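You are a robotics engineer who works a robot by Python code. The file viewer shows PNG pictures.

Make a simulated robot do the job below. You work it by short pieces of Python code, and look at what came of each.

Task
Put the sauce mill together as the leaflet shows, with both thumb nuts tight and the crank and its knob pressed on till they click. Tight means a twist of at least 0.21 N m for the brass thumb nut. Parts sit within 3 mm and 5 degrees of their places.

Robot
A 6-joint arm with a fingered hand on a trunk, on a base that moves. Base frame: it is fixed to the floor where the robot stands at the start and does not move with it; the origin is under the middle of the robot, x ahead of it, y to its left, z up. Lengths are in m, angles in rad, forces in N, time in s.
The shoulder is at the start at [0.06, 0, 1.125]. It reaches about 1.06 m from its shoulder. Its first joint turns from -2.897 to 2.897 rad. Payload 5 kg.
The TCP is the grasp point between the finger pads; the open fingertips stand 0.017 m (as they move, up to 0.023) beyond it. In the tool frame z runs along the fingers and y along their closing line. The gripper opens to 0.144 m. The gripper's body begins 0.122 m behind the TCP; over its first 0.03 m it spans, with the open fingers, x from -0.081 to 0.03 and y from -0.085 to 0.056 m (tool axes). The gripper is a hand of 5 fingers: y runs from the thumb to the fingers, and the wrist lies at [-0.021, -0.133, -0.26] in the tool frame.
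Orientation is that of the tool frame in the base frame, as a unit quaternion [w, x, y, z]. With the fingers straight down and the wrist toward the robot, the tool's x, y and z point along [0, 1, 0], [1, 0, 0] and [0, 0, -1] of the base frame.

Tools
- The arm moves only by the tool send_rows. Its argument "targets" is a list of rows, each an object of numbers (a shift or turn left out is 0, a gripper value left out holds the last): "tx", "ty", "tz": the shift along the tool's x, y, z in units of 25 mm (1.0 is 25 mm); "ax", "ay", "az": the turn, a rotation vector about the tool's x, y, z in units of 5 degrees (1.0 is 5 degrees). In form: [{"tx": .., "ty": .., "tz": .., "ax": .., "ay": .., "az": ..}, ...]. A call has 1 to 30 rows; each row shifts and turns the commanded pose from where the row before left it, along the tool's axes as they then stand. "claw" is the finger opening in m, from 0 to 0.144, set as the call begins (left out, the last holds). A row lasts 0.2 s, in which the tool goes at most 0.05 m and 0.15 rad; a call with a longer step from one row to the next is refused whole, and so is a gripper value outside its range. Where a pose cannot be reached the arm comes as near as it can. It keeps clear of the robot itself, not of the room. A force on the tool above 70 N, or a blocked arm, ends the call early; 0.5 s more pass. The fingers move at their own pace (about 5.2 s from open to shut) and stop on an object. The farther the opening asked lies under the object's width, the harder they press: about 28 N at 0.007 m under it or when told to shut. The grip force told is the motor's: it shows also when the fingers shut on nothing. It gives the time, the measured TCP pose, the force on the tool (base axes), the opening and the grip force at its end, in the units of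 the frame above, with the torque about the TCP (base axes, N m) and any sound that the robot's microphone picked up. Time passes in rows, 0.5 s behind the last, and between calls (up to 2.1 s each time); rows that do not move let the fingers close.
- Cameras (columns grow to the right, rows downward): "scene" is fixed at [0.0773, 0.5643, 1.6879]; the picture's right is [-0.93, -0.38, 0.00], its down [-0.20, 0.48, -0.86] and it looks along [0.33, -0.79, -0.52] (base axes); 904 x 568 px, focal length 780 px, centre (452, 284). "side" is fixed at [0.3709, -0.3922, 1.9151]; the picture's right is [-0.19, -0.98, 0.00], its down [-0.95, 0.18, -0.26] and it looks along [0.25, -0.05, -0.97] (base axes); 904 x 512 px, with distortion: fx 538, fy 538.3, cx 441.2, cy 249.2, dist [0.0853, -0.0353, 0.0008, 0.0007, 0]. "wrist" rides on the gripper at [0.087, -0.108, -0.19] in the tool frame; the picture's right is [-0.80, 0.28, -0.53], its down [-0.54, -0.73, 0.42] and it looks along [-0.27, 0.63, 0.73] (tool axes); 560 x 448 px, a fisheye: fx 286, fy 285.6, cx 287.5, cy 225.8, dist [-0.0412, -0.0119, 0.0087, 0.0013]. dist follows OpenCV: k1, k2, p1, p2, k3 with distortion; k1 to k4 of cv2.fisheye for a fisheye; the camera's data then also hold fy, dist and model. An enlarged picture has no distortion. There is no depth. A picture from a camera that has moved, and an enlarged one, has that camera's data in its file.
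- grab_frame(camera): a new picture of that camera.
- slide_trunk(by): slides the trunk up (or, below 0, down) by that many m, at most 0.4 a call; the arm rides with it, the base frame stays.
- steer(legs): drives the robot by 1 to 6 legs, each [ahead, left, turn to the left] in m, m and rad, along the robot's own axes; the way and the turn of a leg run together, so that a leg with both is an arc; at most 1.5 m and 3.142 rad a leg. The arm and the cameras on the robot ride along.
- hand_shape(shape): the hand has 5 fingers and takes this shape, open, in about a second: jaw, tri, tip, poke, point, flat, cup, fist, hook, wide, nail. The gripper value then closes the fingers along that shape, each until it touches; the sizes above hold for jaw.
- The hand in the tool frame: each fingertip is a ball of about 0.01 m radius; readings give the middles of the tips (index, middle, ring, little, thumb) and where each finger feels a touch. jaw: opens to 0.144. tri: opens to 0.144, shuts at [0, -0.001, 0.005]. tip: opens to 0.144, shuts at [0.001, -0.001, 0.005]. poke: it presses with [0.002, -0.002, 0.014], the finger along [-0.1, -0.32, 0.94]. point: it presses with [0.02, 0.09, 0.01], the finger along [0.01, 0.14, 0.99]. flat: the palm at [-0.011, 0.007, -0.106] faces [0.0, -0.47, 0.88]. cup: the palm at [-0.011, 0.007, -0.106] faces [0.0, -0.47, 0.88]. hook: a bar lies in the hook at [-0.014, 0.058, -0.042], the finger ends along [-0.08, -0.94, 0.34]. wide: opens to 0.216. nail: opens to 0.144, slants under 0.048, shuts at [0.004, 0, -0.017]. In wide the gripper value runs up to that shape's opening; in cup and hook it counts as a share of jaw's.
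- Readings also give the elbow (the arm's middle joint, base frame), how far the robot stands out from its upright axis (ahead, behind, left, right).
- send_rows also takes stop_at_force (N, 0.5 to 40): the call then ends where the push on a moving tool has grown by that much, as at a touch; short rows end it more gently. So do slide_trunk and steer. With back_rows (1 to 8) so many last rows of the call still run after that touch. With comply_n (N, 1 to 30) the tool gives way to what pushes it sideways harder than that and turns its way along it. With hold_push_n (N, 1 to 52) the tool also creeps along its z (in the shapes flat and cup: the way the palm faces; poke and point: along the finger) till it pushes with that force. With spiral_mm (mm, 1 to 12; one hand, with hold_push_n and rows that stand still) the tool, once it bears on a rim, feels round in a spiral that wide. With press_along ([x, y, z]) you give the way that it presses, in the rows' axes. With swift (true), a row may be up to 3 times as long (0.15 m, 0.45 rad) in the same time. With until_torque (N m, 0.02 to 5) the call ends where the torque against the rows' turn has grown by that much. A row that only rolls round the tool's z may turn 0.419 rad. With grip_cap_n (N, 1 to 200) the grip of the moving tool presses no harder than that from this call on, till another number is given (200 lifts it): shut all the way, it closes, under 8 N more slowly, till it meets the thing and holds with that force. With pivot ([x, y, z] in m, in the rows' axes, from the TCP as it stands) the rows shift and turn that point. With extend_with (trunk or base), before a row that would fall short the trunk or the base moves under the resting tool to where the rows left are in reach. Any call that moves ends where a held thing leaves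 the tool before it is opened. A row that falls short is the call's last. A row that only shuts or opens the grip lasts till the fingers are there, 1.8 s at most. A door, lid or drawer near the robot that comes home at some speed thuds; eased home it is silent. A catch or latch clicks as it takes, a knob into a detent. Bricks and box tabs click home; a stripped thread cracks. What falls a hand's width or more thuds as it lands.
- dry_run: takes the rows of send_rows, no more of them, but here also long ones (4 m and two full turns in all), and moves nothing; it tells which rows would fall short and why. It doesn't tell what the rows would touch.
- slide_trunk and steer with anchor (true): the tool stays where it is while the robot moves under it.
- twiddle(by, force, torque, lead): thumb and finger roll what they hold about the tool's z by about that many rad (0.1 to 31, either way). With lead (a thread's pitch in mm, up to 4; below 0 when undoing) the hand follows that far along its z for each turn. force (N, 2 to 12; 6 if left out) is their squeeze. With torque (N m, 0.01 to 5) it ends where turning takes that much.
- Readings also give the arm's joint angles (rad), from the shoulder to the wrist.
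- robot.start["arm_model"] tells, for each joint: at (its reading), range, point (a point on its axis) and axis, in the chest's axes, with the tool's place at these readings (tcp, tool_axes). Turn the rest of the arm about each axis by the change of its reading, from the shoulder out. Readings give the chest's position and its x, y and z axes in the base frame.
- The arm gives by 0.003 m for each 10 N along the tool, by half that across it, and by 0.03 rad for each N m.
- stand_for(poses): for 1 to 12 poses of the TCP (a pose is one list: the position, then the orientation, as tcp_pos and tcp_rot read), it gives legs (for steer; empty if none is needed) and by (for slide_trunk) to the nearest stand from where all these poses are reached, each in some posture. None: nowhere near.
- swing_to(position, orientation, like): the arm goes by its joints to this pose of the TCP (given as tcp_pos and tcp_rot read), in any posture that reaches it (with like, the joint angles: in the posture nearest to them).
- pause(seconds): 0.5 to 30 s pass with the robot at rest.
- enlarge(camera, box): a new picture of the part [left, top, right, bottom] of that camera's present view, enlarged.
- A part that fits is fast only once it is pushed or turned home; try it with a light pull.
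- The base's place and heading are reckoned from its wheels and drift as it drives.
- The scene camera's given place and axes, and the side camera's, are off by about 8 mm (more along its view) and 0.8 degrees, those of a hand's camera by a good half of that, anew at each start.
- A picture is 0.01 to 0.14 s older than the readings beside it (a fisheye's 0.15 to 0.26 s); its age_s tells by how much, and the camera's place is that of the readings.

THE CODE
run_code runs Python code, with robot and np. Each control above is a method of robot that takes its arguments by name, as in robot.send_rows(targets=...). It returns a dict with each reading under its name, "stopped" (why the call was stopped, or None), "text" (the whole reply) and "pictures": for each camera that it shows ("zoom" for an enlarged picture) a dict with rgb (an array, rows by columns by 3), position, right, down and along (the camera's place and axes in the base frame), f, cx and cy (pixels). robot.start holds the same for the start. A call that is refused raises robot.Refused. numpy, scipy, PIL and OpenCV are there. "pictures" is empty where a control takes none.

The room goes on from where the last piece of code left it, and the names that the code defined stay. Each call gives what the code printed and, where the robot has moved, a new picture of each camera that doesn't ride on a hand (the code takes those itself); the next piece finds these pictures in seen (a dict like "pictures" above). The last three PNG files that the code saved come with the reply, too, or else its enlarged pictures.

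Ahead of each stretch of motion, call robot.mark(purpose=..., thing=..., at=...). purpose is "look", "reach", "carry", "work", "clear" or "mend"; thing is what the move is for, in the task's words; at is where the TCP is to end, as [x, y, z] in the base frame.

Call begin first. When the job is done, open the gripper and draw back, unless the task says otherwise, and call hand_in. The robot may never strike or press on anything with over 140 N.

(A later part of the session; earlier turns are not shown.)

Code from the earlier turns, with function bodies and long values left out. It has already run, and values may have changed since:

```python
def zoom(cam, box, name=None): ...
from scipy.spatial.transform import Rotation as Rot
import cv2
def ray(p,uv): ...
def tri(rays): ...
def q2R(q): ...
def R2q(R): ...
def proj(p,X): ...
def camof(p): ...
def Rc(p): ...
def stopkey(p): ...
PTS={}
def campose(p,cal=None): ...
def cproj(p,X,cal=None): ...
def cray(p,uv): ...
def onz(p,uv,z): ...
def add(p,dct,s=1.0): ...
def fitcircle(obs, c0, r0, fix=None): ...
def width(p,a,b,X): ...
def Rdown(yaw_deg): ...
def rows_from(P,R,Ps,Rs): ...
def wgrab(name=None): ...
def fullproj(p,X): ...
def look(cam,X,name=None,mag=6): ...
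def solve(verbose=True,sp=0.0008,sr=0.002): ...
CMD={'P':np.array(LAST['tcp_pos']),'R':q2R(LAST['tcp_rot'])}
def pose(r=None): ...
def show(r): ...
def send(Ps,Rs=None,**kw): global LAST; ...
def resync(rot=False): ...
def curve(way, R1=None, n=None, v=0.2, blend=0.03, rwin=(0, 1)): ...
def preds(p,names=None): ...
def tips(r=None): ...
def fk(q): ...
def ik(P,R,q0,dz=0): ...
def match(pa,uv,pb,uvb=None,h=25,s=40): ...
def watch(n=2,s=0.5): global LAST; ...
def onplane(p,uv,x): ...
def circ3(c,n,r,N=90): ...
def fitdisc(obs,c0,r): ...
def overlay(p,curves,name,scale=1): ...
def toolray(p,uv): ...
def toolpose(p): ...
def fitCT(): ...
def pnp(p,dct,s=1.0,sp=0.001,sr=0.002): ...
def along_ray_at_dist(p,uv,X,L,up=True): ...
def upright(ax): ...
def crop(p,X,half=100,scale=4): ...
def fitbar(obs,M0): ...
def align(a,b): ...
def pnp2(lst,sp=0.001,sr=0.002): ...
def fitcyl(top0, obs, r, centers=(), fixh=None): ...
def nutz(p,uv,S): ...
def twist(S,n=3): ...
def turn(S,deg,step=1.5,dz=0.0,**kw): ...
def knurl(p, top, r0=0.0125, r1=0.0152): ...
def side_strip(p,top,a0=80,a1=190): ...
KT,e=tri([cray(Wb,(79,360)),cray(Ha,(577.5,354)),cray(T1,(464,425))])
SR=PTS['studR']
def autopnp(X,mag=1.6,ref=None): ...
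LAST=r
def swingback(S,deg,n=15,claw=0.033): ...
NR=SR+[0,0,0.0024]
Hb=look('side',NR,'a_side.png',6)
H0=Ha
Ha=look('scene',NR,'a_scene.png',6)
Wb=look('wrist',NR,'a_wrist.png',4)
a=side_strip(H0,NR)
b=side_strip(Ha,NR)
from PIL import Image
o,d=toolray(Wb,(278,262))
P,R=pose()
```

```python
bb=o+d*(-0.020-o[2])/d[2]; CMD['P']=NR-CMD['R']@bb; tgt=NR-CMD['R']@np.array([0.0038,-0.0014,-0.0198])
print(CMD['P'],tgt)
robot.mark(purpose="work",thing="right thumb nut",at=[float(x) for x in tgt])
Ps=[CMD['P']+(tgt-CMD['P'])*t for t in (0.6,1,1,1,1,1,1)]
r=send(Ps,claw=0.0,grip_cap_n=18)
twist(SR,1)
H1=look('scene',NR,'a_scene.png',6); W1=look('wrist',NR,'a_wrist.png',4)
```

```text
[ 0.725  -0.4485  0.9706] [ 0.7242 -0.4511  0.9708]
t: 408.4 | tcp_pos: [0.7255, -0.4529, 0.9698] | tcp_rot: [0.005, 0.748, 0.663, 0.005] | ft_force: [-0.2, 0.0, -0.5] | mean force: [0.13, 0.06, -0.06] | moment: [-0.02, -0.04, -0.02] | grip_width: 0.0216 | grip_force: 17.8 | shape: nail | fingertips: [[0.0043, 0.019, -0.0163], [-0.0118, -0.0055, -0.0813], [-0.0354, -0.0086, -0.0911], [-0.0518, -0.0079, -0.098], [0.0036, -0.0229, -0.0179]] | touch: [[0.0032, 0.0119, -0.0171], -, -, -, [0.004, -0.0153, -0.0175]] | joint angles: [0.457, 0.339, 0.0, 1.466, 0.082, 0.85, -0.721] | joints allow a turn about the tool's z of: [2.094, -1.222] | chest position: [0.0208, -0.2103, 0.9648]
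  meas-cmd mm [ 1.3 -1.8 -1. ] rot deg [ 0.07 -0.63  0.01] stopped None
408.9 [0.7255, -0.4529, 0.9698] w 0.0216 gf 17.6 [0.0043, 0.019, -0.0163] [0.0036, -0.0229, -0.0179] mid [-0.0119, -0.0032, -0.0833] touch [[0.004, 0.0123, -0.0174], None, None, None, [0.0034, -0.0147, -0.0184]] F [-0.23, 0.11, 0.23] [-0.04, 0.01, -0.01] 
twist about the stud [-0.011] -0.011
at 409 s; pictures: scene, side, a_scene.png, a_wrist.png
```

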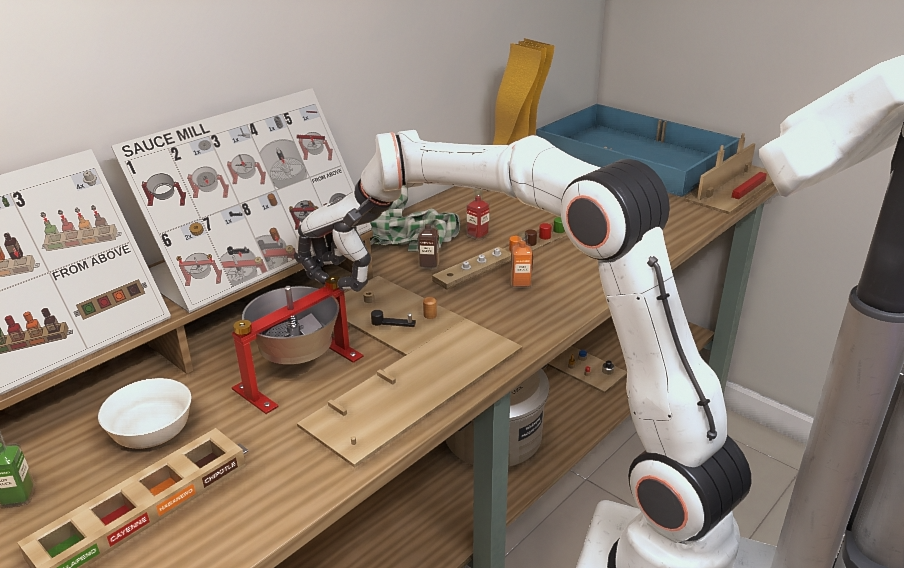

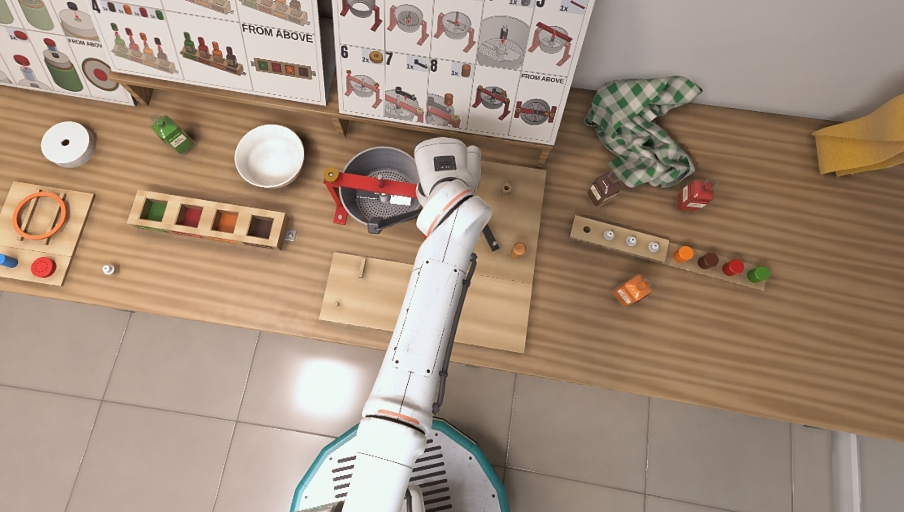

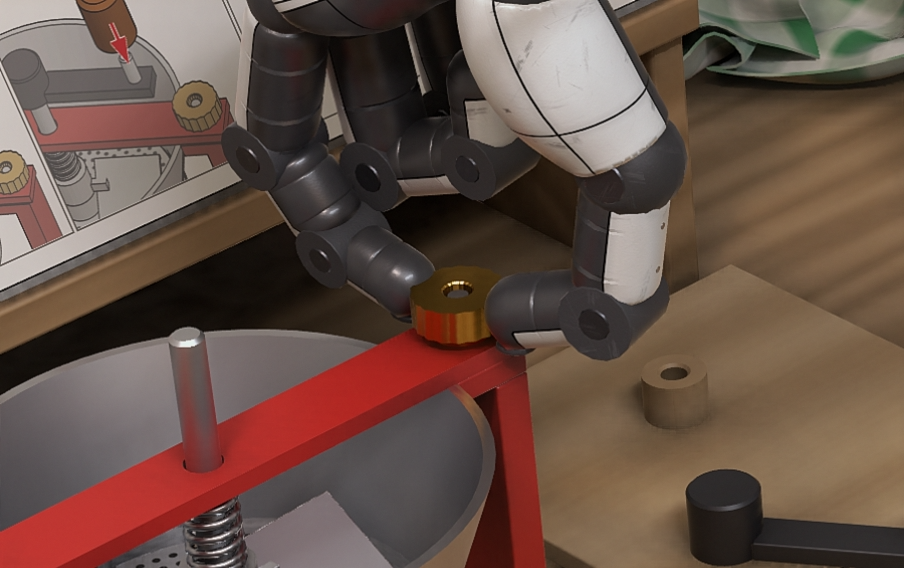

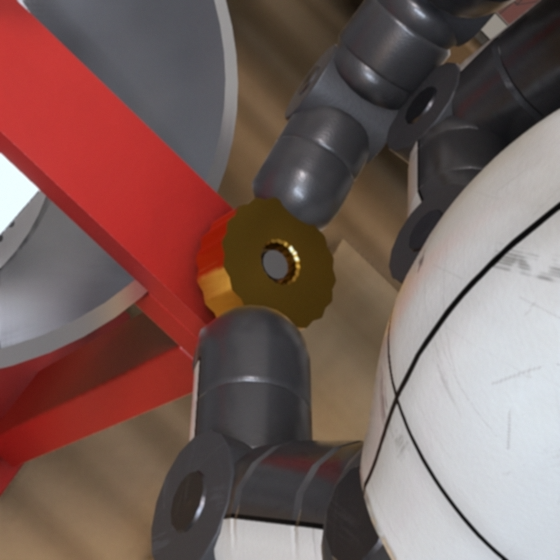

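```python
robot.mark(purpose="work",thing="right thumb nut",at=[float(x) for x in CMD['P']])
r=turn(SR,15,step=1.5,until_torque=0.32)
twist(SR,3)
H2=look('scene',NR,'a_scene.png',6); W2=look('wrist',NR,'a_wrist.png',4)
a=side_strip(H1,NR); b=side_strip(H2,NR)
Image.fromarray(np.vstack([a,b])).resize((1320,300)).save('strip.png')
```

```text
t: 411.9 | tcp_pos: [0.7245, -0.453, 0.97] | tcp_rot: [0.006, 0.827, 0.563, 0.002] | ft_force: [3.0, -3.3, -0.2] | moment: [0.06, -0.02, 0.1] | grip_width: 0.0205 | grip_force: 18.3 | shape: nail | fingertips: [[0.0035, 0.0187, -0.0162], [-0.0119, -0.0032, -0.0833], [-0.036, -0.0062, -0.0942], [-0.0529, -0.0076, -0.1005], [0.0016, -0.0232, -0.0185]] | touch: [[0.0055, 0.0124, -0.016], -, -, -, [0.0032, -0.0149, -0.018]] | joint angles: [0.396, 0.302, 0.0, 1.513, -0.188, 0.775, -0.229] | joints allow a turn about the tool's z of: [1.745, -1.571] | chest position: [0.0209, -0.2104, 0.9648]
  meas-cmd mm [ 1.4 -1.8 -0.8] rot deg [-0.28 -0.43  0.39] stopped None
412.4 [0.7244, -0.4529, 0.9699] w 0.0205 gf 18.1 [0.0035, 0.0187, -0.0162] [0.0016, -0.0232, -0.0185] mid [-0.0119, -0.0032, -0.0833] touch [[0.0055, 0.0116, -0.0156], None, None, None, [0.0033, -0.0153, -0.0178]] F [2.03, -2.83, 0.11] [0.06, -0.04, 0.17] 
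412.9 [0.7232, -0.4538, 0.9698] w 0.0204 gf 17.9 [0.0035, 0.0187, -0.0162] [0.0027, -0.0223, -0.0187] mid [-0.0119, -0.0032, -0.0833] touch [[0.006, 0.0115, -0.0162], None, None, None, [0.0041, -0.0141, -0.0182]] F [0.99, -4.77, -0.12] [0.05, -0.05, 0.11] 
413.4 [0.7231, -0.454, 0.9698] w 0.0204 gf 17.7 [0.0035, 0.0187, -0.0162] [0.0027, -0.0223, -0.0187] mid [-0.0119, -0.0032, -0.0833] touch [[0.0069, 0.012, -0.0158], None, None, None, [0.0039, -0.0148, -0.018]] F [-0.22, -5.08, 0.61] [0.07, -0.01, 0.08] 
twist about the stud [0.178 0.117 0.079] 0.125
at 413 s; pictures: scene, side, a_scene.png, a_wrist.png, strip.png
```

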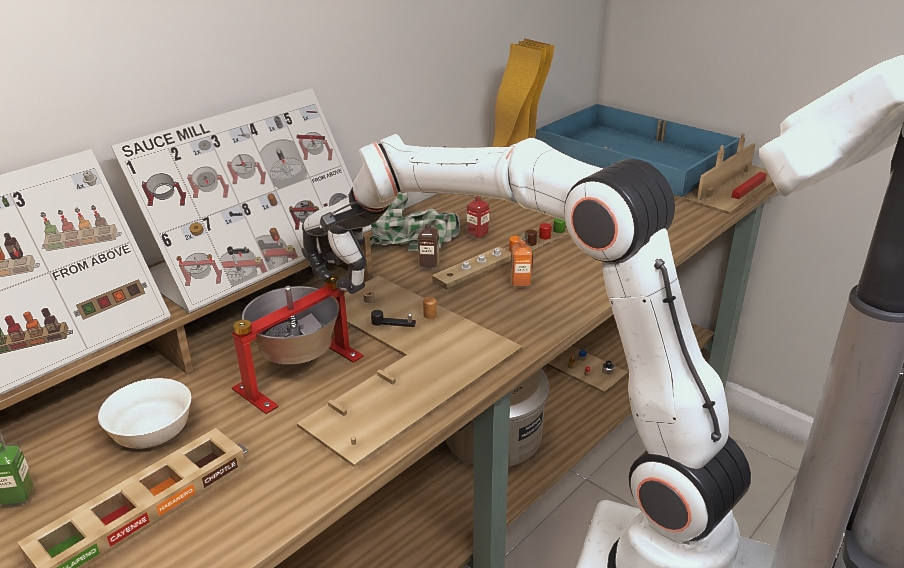

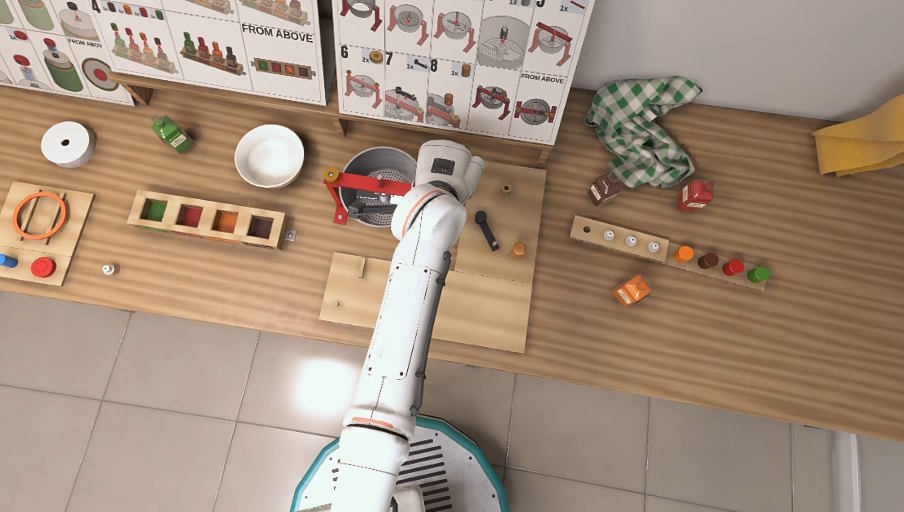

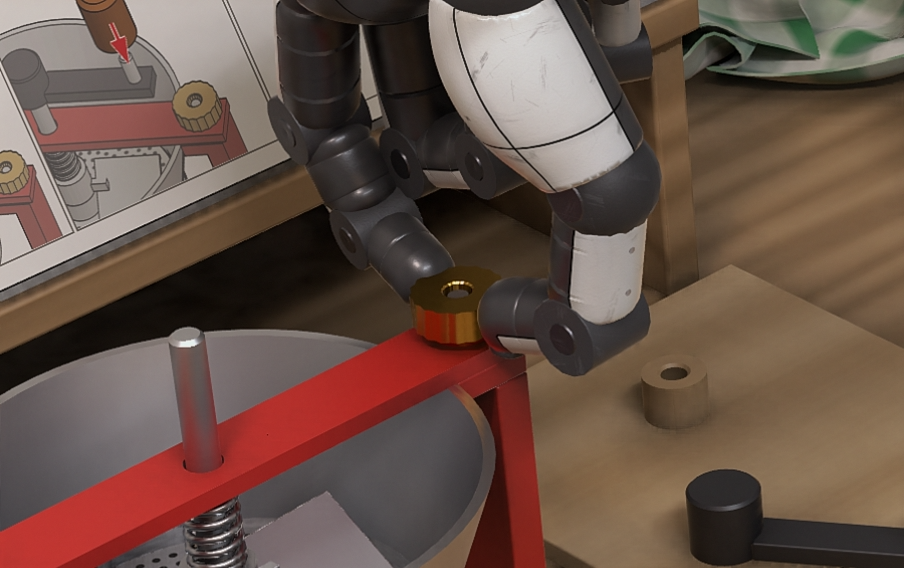

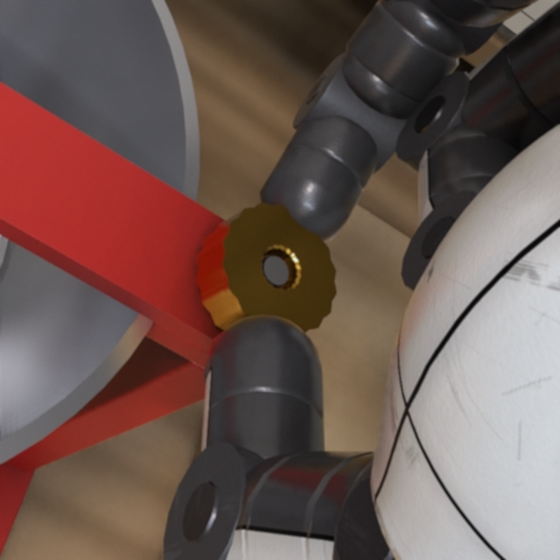

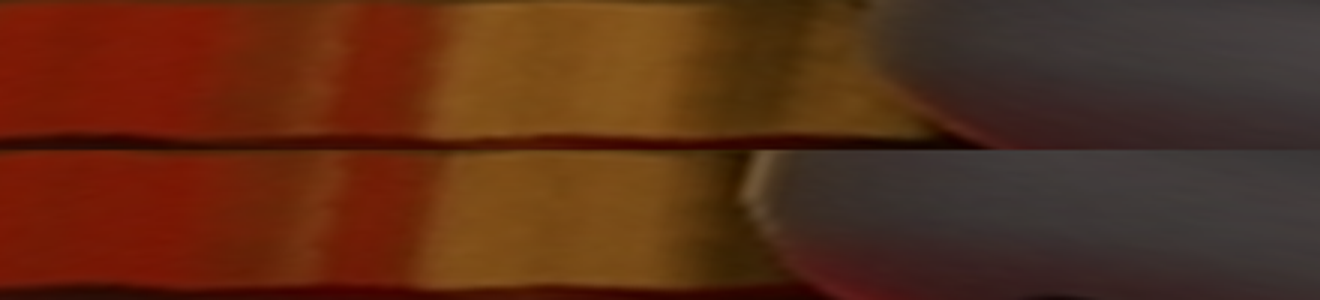

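```python
def topview(p,uv,n=400,half=0.02):
    o,d=cray(p,uv); 
    c=o+d*(NR[2]-o[2])/d[2]
    g=np.linspace(-half,half,n)
    X=c+np.stack([np.outer(-g,np.ones(n)),np.outer(np.ones(n),-g),np.zeros((n,n))],-1)
    uv_=(cproj(p,X)-0.5).astype(np.float32); return cv2.remap(np.ascontiguousarray(p['rgb']),uv_[...,0],uv_[...,1],cv2.INTER_CUBIC)
t0=topview(Wb,(278,262)); t1=topview(W1,(281,262)); t2=topview(W2,(282,267))
Image.fromarray(np.clip(np.hstack([t0,t1,t2]).astype(float)*1.7,0,255).astype(np.uint8)).save('top.png')
def polar(t):
    return cv2.warpPolar(t,(200,1440),(200,200),200,cv2.WARP_POLAR_LINEAR+cv2.INTER_CUBIC).transpose(1,0,2)[110:170]
Image.fromarray(np.clip(np.vstack([polar(t) for t in (t0,t1,t2)]).astype(float)*1.7,0,255).astype(np.uint8)).resize((1440,540)).save('pol.png')
```

```text
at 413 s; pictures: top.png, pol.png
```

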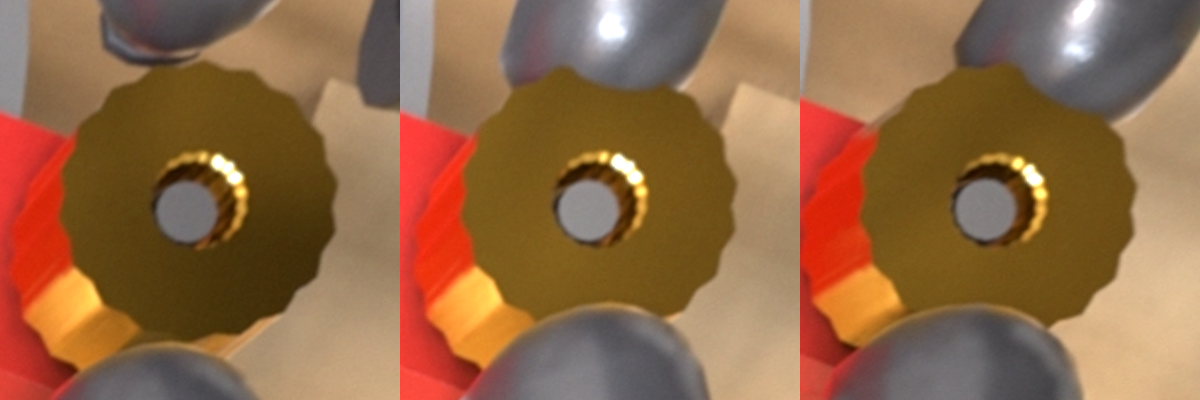

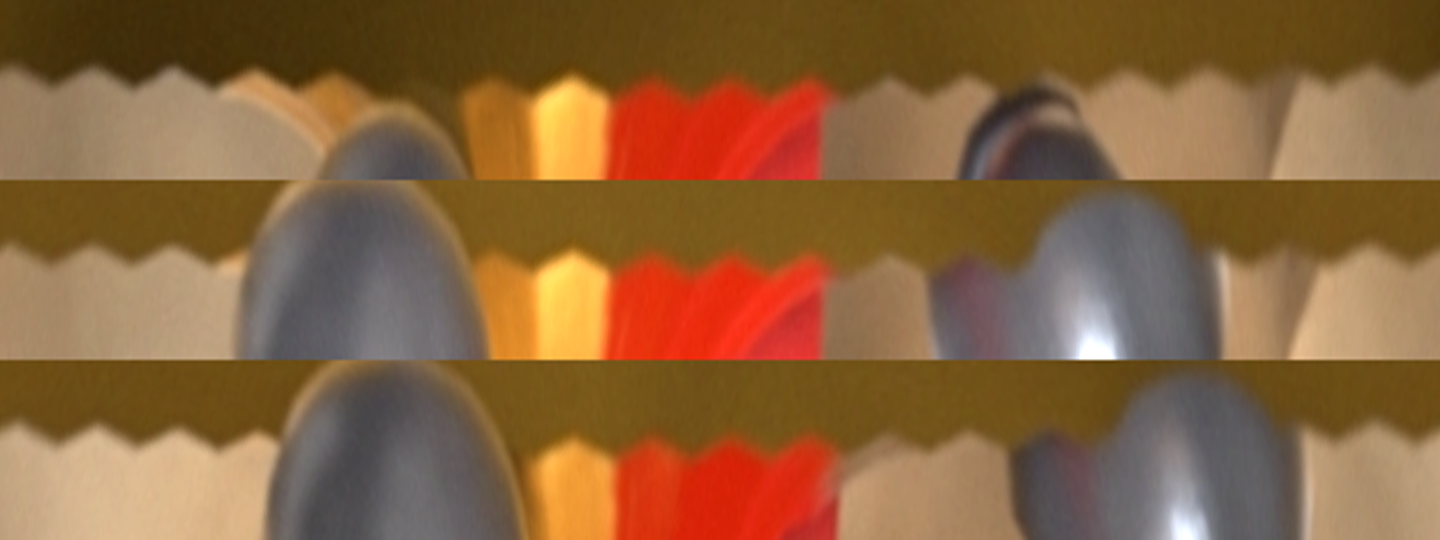

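```python
robot.mark(purpose="work",thing="right thumb nut",at=[float(x) for x in CMD['P']])
P0=CMD['P']+[0,-0.0005,-0.0005]
r=send([P0]*2,claw=0.0,grip_cap_n=26)
P,R=pose(); base=LAST['moment'][2]+np.cross(P-SR,np.array(LAST['ft_force']))[2]; print('base',base)
r=turn(SR,14,step=2,until_torque=float(np.clip(0.32-base,0.05,0.3)))
twist(SR,2)
H3=look('scene',NR,'a_scene.png',6); W3=look('wrist',NR,'a_wrist.png',4)
a=side_strip(H2,NR); b=side_strip(H3,NR)
Image.fromarray(np.vstack([a,b])).resize((1320,300)).save('strip.png')
```

```text
t: 414.2 | tcp_pos: [0.7232, -0.4538, 0.9693] | tcp_rot: [0.007, 0.827, 0.562, 0.002] | ft_force: [-3.5, -5.8, -0.7] | moment: [0.08, -0.08, 0.1] | grip_width: 0.019 | grip_force: 25.9 | shape: nail | fingertips: [[0.004, 0.0179, -0.0156], [-0.0119, -0.0032, -0.0833], [-0.036, -0.0062, -0.0942], [-0.0529, -0.0076, -0.1005], [0.003, -0.0226, -0.0173]] | touch: [[0.0061, 0.0122, -0.0168], -, -, -, [0.0052, -0.0152, -0.0176]] | joint angles: [0.4, 0.302, 0.0, 1.515, -0.185, 0.771, -0.23] | joints allow a turn about the tool's z of: [1.745, -1.571] | chest position: [0.0205, -0.2106, 0.9648]
  meas-cmd mm [ 0.1 -2.1 -1. ] rot deg [-0.38 -0.5   0.3 ] stopped None
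base 0.07646597851462549
t: 415.9 | tcp_pos: [0.7217, -0.4549, 0.9691] | tcp_rot: [0.007, 0.889, 0.458, 0.006] | ft_force: [-3.7, -4.1, -0.9] | moment: [0.03, -0.11, 0.28] | grip_width: 0.0181 | grip_force: 26.1 | shape: nail | fingertips: [[0.004, 0.0179, -0.0156], [-0.0119, -0.0032, -0.0833], [-0.036, -0.0062, -0.0942], [-0.0529, -0.0076, -0.1005], [0.0002, -0.0228, -0.0177]] | touch: [[0.0038, 0.0117, -0.0164], -, -, -, [0.0041, -0.015, -0.0181]] | joint angles: [0.346, 0.293, 0.0, 1.531, -0.475, 0.801, 0.222] | joints allow a turn about the tool's z of: [1.571, -1.745] | chest position: [0.0205, -0.2104, 0.9648]
  meas-cmd mm [-0.3 -3.3 -1.2] rot deg [-0.21 -0.88  0.42] stopped None
416.4 [0.7217, -0.455, 0.9691] w 0.0178 gf 25.4 [0.004, 0.0179, -0.0156] [0.0002, -0.0228, -0.0177] mid [-0.0119, -0.0032, -0.0833] touch [[0.0051, 0.0114, -0.0158], None, None, None, [0.0039, -0.0151, -0.0185]] F [-3.87, -3.9, -0.17] [0.06, -0.14, 0.3] 
416.9 [0.7217, -0.455, 0.9691] w 0.0178 gf 26.0 [0.004, 0.0179, -0.0156] [0.0002, -0.0228, -0.0177] mid [-0.0119, -0.0032, -0.0833] touch [[0.0048, 0.0106, -0.0157], None, None, None, [0.0043, -0.0145, -0.0182]] F [-4.07, -4.23, -0.11] [0.07, -0.1, 0.26] 
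twist about the stud [0.275 0.234] 0.255
at 417 s; pictures: scene, side, a_scene.png, a_wrist.png, strip.png
```

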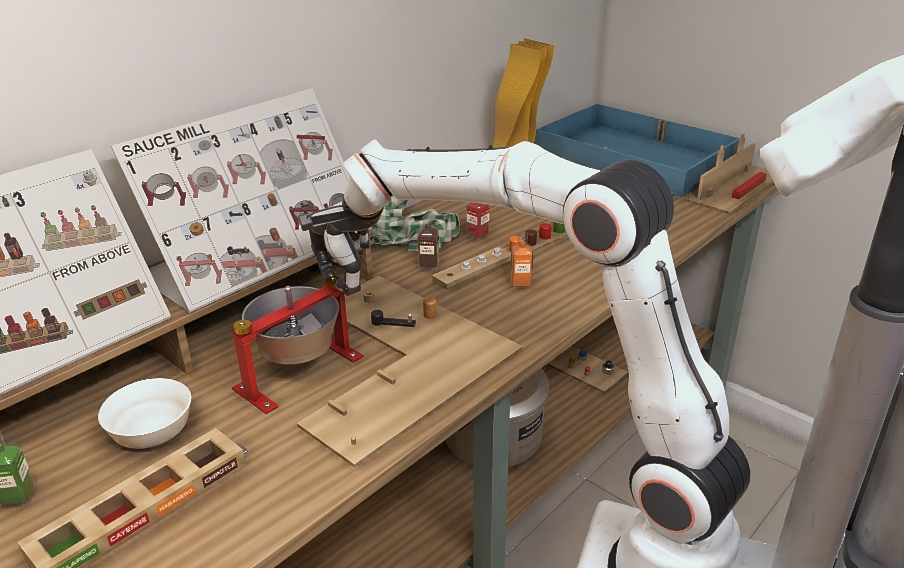

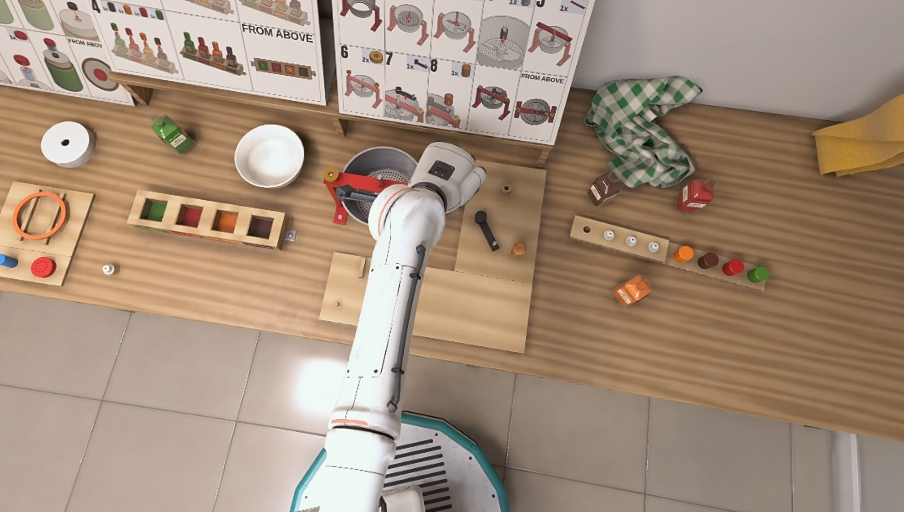

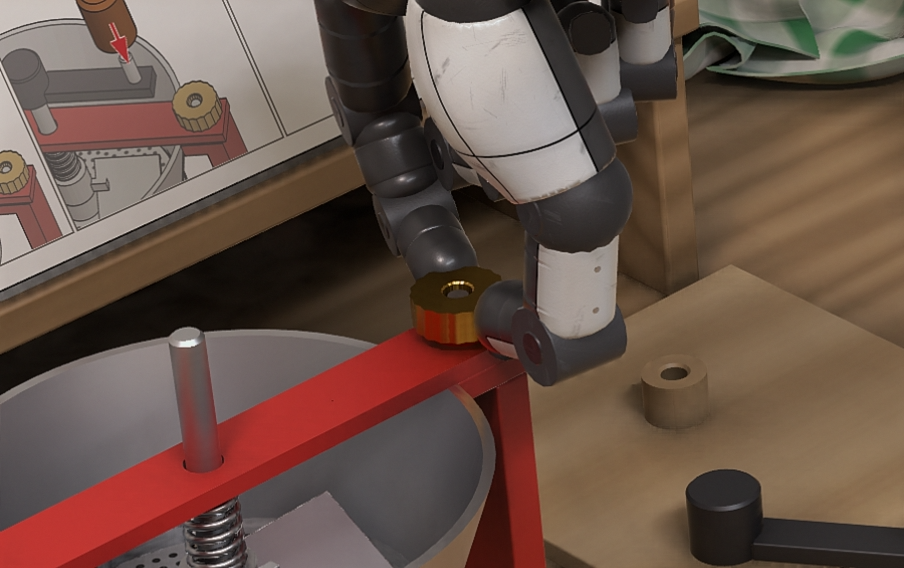

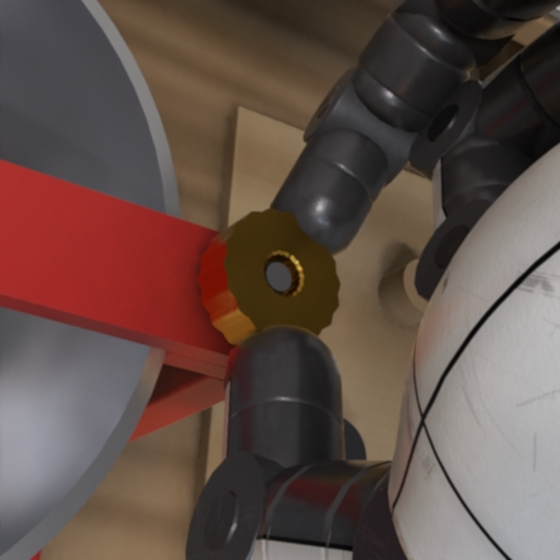

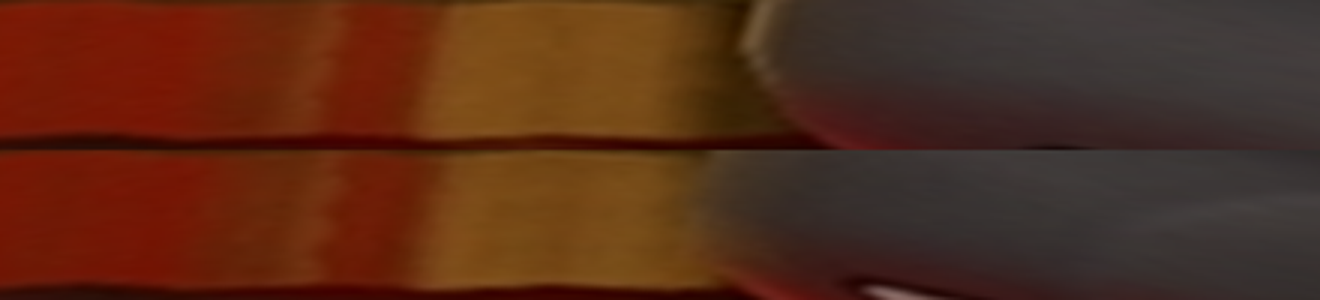

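```python
z1=zoom('side',[380,60,570,140],'leaf1.png')
z2=look('side',PTS['crank_hub']+[-0.04,-0.02,0],'crank_side.png',6)
z3=look('scene',PTS['crank_hub']+[-0.04,-0.02,0],'crank_scene.png',6)
for k in ('crank_hub','crank_pin'):
    print(k,PTS[k],cproj(z2,PTS[k]),cproj(z3,PTS[k]))
print(KT,cproj(z2,KT),cproj(z3,KT))
print({k:np.round(v,4) for k,v in PTS.items()})
```

```text
crank_hub [ 0.6936 -0.5438  0.8694] [375.7444 163.3174] [313.774  296.6446]
crank_pin [ 0.6312 -0.5583  0.8727] [458.321  326.1158] [510.3019 303.3996]
[ 0.6086 -0.6033  0.8842] [609.6486 356.2288] [631.6634 215.8657]
{'barL': array([ 0.6155, -0.2255,  0.8546]), 'barM': array([ 0.583 , -0.3139,  0.8546]), 'barR': array([ 0.5505, -0.4024,  0.8547]), 'boltL': array([ 0.7556, -0.2573,  0.8476]), 'boltR': array([ 0.6891, -0.4358,  0.8476]), 'corner1': array([ 0.6827, -0.2337,  0.8474]), 'corner2': array([ 0.4088, -0.5697,  0.8474]), 'corner3': array([ 0.7742, -0.7056,  0.8475]), 'crank_hub': array([ 0.6936, -0.5438,  0.8694]), 'crank_pin': array([ 0.6312, -0.5583,  0.8727]), 'disc': array([ 0.5133, -0.5236,  0.8636]), 'hole': array([ 0.6276, -0.7529,  0.8551]), 'idx0': array([ 0.1971, -0.4542,  1.1631]), 'knob_top': array([ 0.6087, -0.603 ,  0.884 ]), 'nutA': array([ 0.6436, -0.2683,  0.8625]), 'nutB': array([ 0.6561, -0.6147,  0.8625]), 'peg': array([ 0.5743, -0.225 ,  0.8593]), 'shaft_top': array([ 0.7459, -0.6097,  0.9559]), 'spring': array([ 0.602 , -0.3767,  0.8766]), 'studL': array([ 0.7891, -0.2704,  0.9881]), 'studR': array([ 0.7232, -0.4471,  0.9882]), 'idx1': array([ 0.2208, -0.6711,  1.162 ]), 'idx2': array([ 0.5426, -0.5304,  0.9091]), 'thb2': array([ 0.4834, -0.5087,  0.9106]), 'hub': array([ 0.7555, -0.3586,  0.9256]), 'shaft': array([ 0.7551, -0.358 ,  1.0177])}
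at 417 s; pictures: leaf1.png, crank_side.png, crank_scene.png
```

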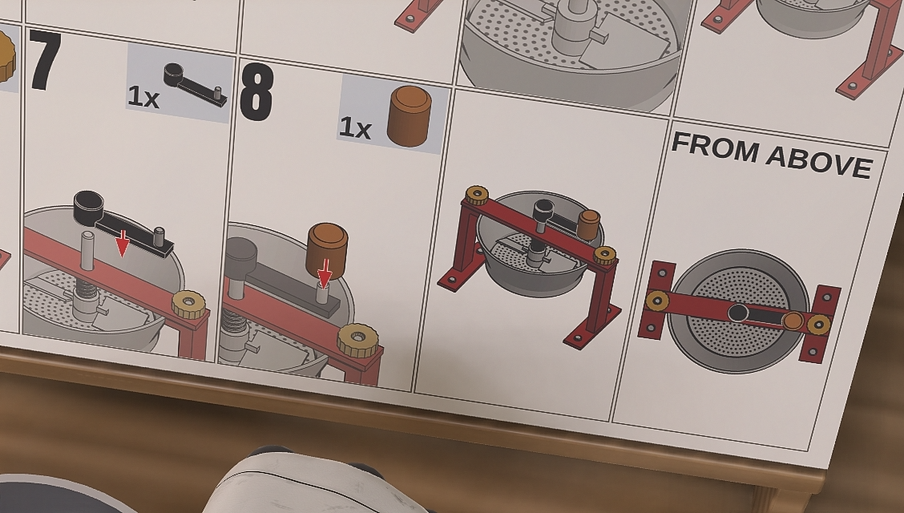

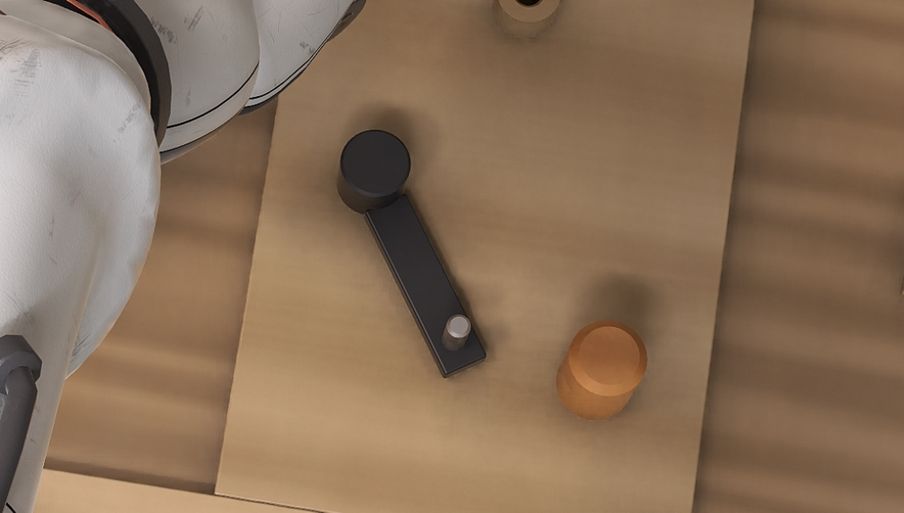

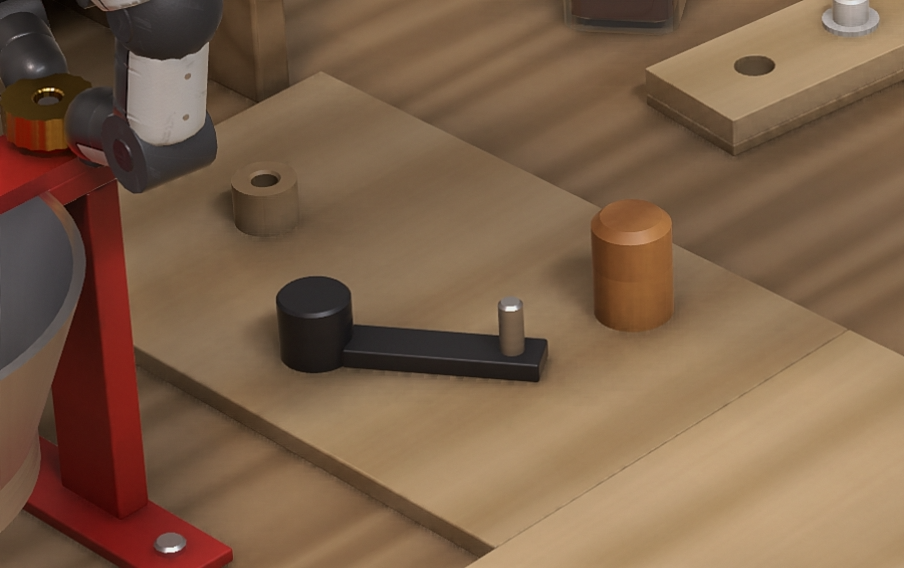

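```python
HUB=PTS['crank_hub'].copy(); Rc=Rdown(-55); GH=np.array([0.0038,-0.0012,-0.0228])
Pg=HUB-Rc@GH
P0=CMD['P'].copy()
robot.mark(purpose="clear",thing="right thumb nut",at=[float(x) for x in P0+[0,0,0.004]])
r=send([P0,P0,P0,P0+[0,0,0.001],P0+[0,0,0.004]],claw=0.036)
robot.mark(purpose="reach",thing="crank",at=[float(x) for x in Pg])
Ps,Rs=curve([P0+[0,-0.004,0.034],np.r_[Pg[:2]+[0,-0.004],P0[2]+0.03],Pg+[0,0,0.03]],Rc,n=16,blend=[0.016,0.03],rwin=(0.15,0.8))
r=send(Ps,Rs)
Ha=look('scene',HUB+[0,0,0.02],'a_scene.png',6); Wb=look('wrist',HUB,'a_wrist.png',4); Hb=look('side',PTS['shaft'],'a_side.png',6)
print(cproj(Wb,HUB),cproj(Hb,PTS['shaft']))
```

```text
t: 419.7 | tcp_pos: [0.7225, -0.4533, 0.9741] | tcp_rot: [0.007, 0.89, 0.455, 0.004] | ft_force: [0.5, -0.3, 0.2] | moment: [-0.04, -0.01, -0.03] | grip_width: 0.0376 | grip_force: 0.1 | shape: nail | fingertips: [[0.0028, 0.0298, -0.0159], [-0.0123, -0.0051, -0.067], [-0.0354, -0.0102, -0.0793], [-0.0519, -0.0117, -0.0886], [0.0023, -0.0294, -0.0174]] | joint angles: [0.339, 0.29, 0.0, 1.522, -0.489, 0.822, 0.23] | joints allow a turn about the tool's z of: [1.571, -1.745] | chest position: [0.0207, -0.2101, 0.9648]
  meas-cmd mm [ 0.5 -1.7 -0.2] rot deg [-0.32 -0.68  0.06] stopped None
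t: 423.2 | tcp_pos: [0.693, -0.5472, 0.8783] | tcp_rot: [0.003, 0.954, 0.3, 0.005] | ft_force: [-0.1, 0.0, -1.0] | moment: [0.02, -0.01, 0.03] | grip_width: 0.0376 | grip_force: 0.0 | shape: nail | fingertips: [[0.0028, 0.0298, -0.0159], [-0.0123, -0.0051, -0.067], [-0.0354, -0.0102, -0.0793], [-0.0519, -0.0117, -0.0886], [0.0023, -0.0294, -0.0174]] | joint angles: [0.438, 0.415, 0.0, 1.585, -0.728, 0.726, 0.702] | joints allow a turn about the tool's z of: [1.396, -0.349] | chest position: [0.0208, -0.2104, 0.9648]
  meas-cmd mm [ 1.8 -0.3  1.7] rot deg [-0.16 -0.65 -0.09] stopped None
Traceback (most recent call last):
  File "code112", line 9, in <module>
    Ha=look('scene',HUB+[0,0,0.02],'a_scene.png',6); Wb=look('wrist',HUB,'a_wrist.png',4); Hb=look('side',PTS['shaft'],'a_side.png',6)
                                                        ~~~~^^^^^^^^^^^^^^^^^^^^^^^^^^^^^
  File "code15", line 12, in look
    h,w=p['rgb'].shape[:2]; c=fullproj(p,X)
                              ~~~~~~~~^^^^^
  File "code15", line 3, in fullproj
    o,R=campose(p); d=(np.array(X)-o)@R; a,b=d[0]/d[2],d[1]/d[2]
        ~~~~~~~^^^
  File "code10", line 19, in campose
    if R is None: R=p['_R']=Rc(p)
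                            ~~^^^
TypeError: 'numpy.ndarray' object is not callable
at 423 s; pictures: scene, side, a_scene.png
```

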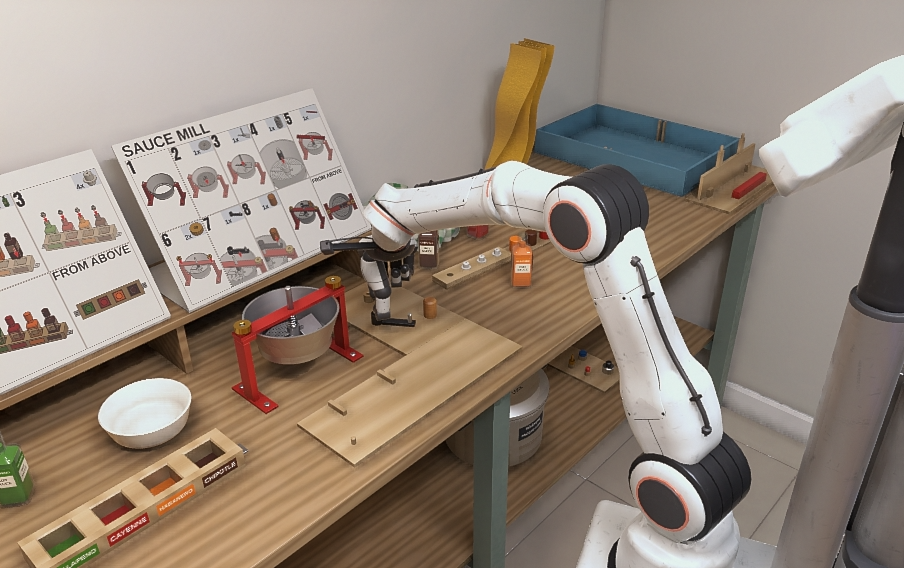

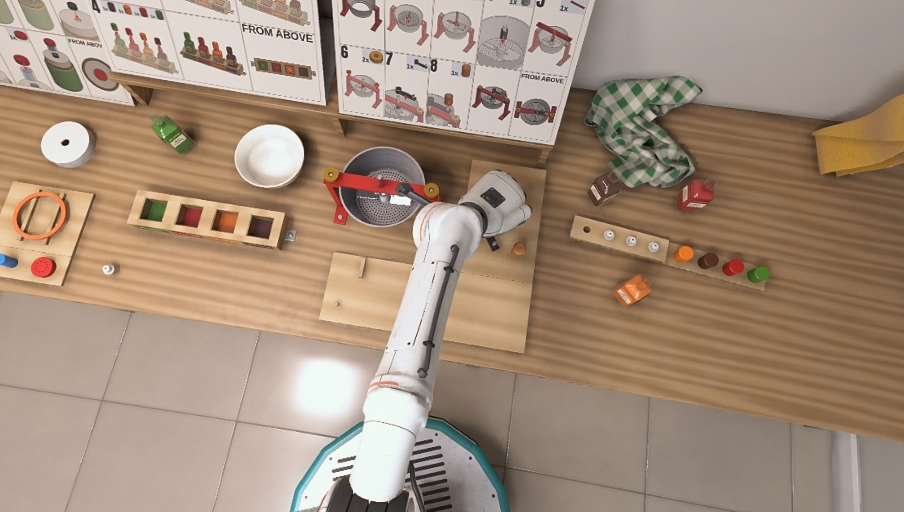

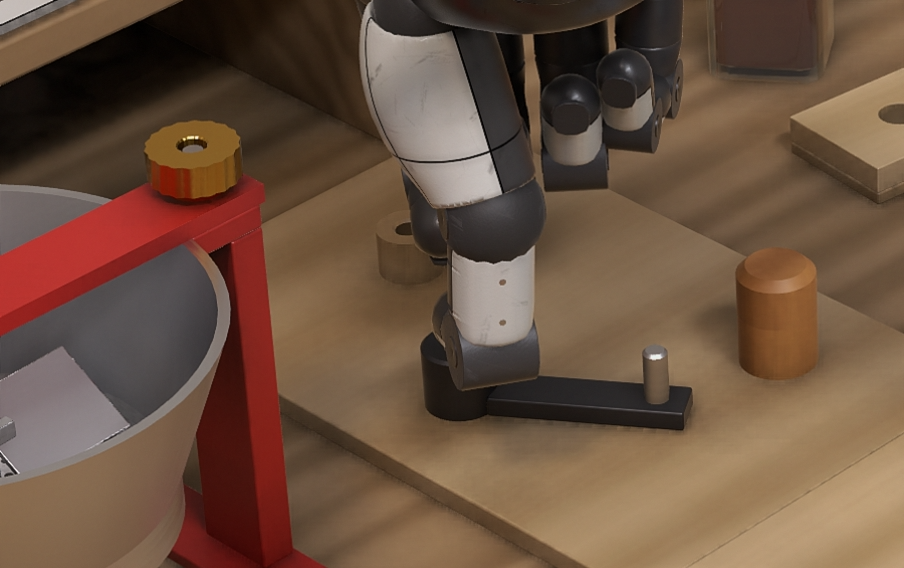

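```python
RCR=Rc
import linecache,ast
for k in list(linecache.cache):
    if k.startswith('code') and k[4:].isdigit():
        src=''.join(linecache.getlines(k))
        if 'def Rc(' in src and 'linecache' not in src:
            for n in ast.parse(src).body:
                if isinstance(n,ast.FunctionDef) and n.name=='Rc': SRC=ast.get_source_segment(src,n); print(k); print(SRC)
```

```text
code10
at 423 s; pictures: none, as the robot has not moved
```

```python
def Rc(p):
    M=np.array([p['right'],p['down'],p['along']]).T
    u,s,vt=np.linalg.svd(M); return u@vt
Wb=look('wrist',HUB,'a_wrist.png',4); Hb=look('side',PTS['shaft'],'a_side.png',6); Hs=look('scene',PTS['shaft']+[0,0,-0.02],'a_scene.png',6)
print(cproj(Wb,HUB),cproj(Wb,PTS['crank_pin']),cproj(Hb,PTS['shaft']),cproj(Hs,PTS['shaft']))
```

```text
[289.105  258.9648] [477.3439 471.8758] [456.2047 259.3344] [445.7472 228.1182]
at 423 s; pictures: a_wrist.png, a_side.png, a_scene.png
```

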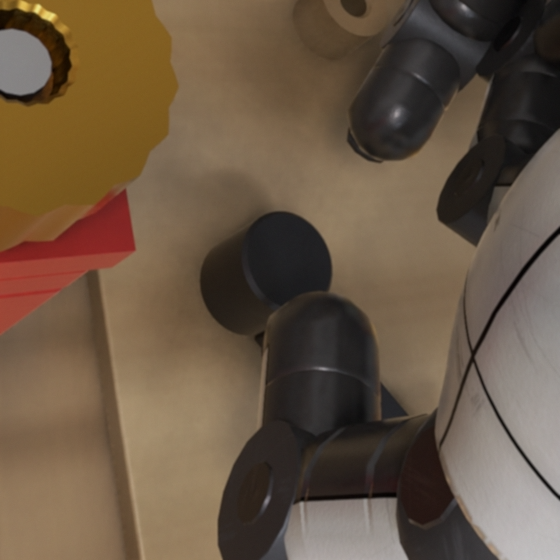

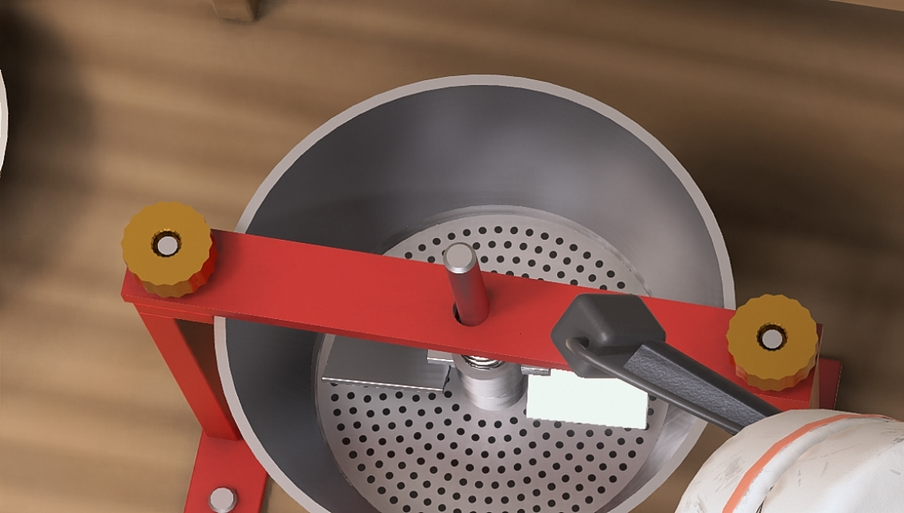

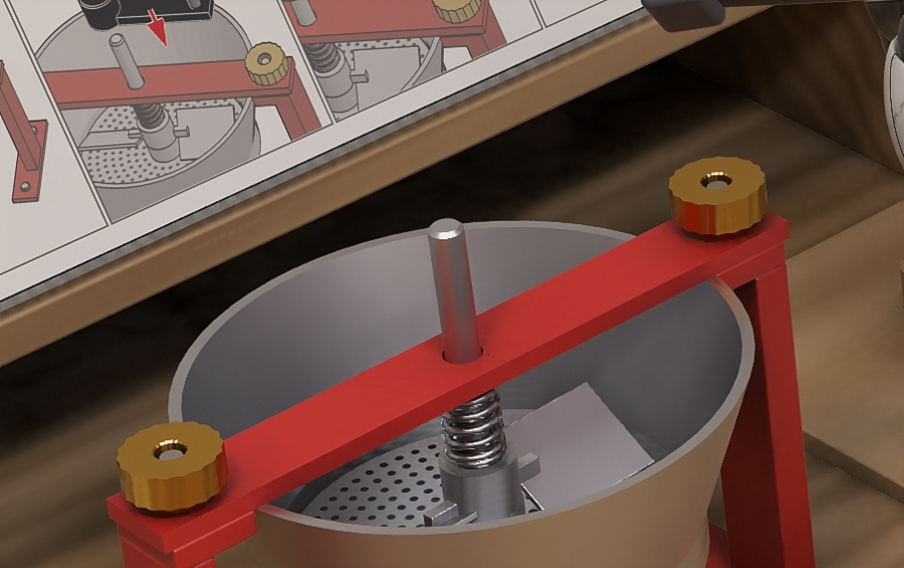

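```python
X,e=tri([cray(Hb,(460,256.5)),cray(Hs,(446,227))]); print('shaft',X,e); SH=X.copy()
cb=crop(Hb,SH,40,6); cs=crop(Hs,SH,40,6)
cur=[circ3(SH,[0,0,1],0.004),circ3(SH-[0,0,0.001],[0,0,1],0.005)]
overlay(cb,cur,'o1.png'); overlay(cs,cur,'o2.png')
Image.fromarray(np.hstack([np.array(Image.open('o1.png')),np.array(Image.open('o2.png'))])).save('o1.png')
Pt,Rt=pnp2([(Wb,{'crank_hub':(288.5,260.5),'studR':(20,63)})])
print(Pt,CMD['P'],pose()[0],np.degrees(Rot.from_matrix(Rt@CMD['R'].T).as_rotvec()))
overlay(Wb,[circ3(HUB,[0,0,1],0.012),circ3(HUB-[0,0,0.0208],[0,0,1],0.012),circ3(NR,[0,0,1],0.014)],'o2.png',2)
```

```text
shaft [ 0.7559 -0.3592  1.0172] [np.float64(5.07390427617634e-05), np.float64(5.073904276197744e-05)]
pnp [ 0.0005  0.0008  0.0007 -0.0016  0.0008 -0.0002] err [ 0.7  0.  -0.3 -0.1]
[ 0.6919 -0.5466  0.8797] [ 0.6912 -0.5469  0.8766] [ 0.693  -0.5472  0.8783] [-0.2327 -0.5364 -0.0544]
at 423 s; pictures: o1.png, o2.png
```

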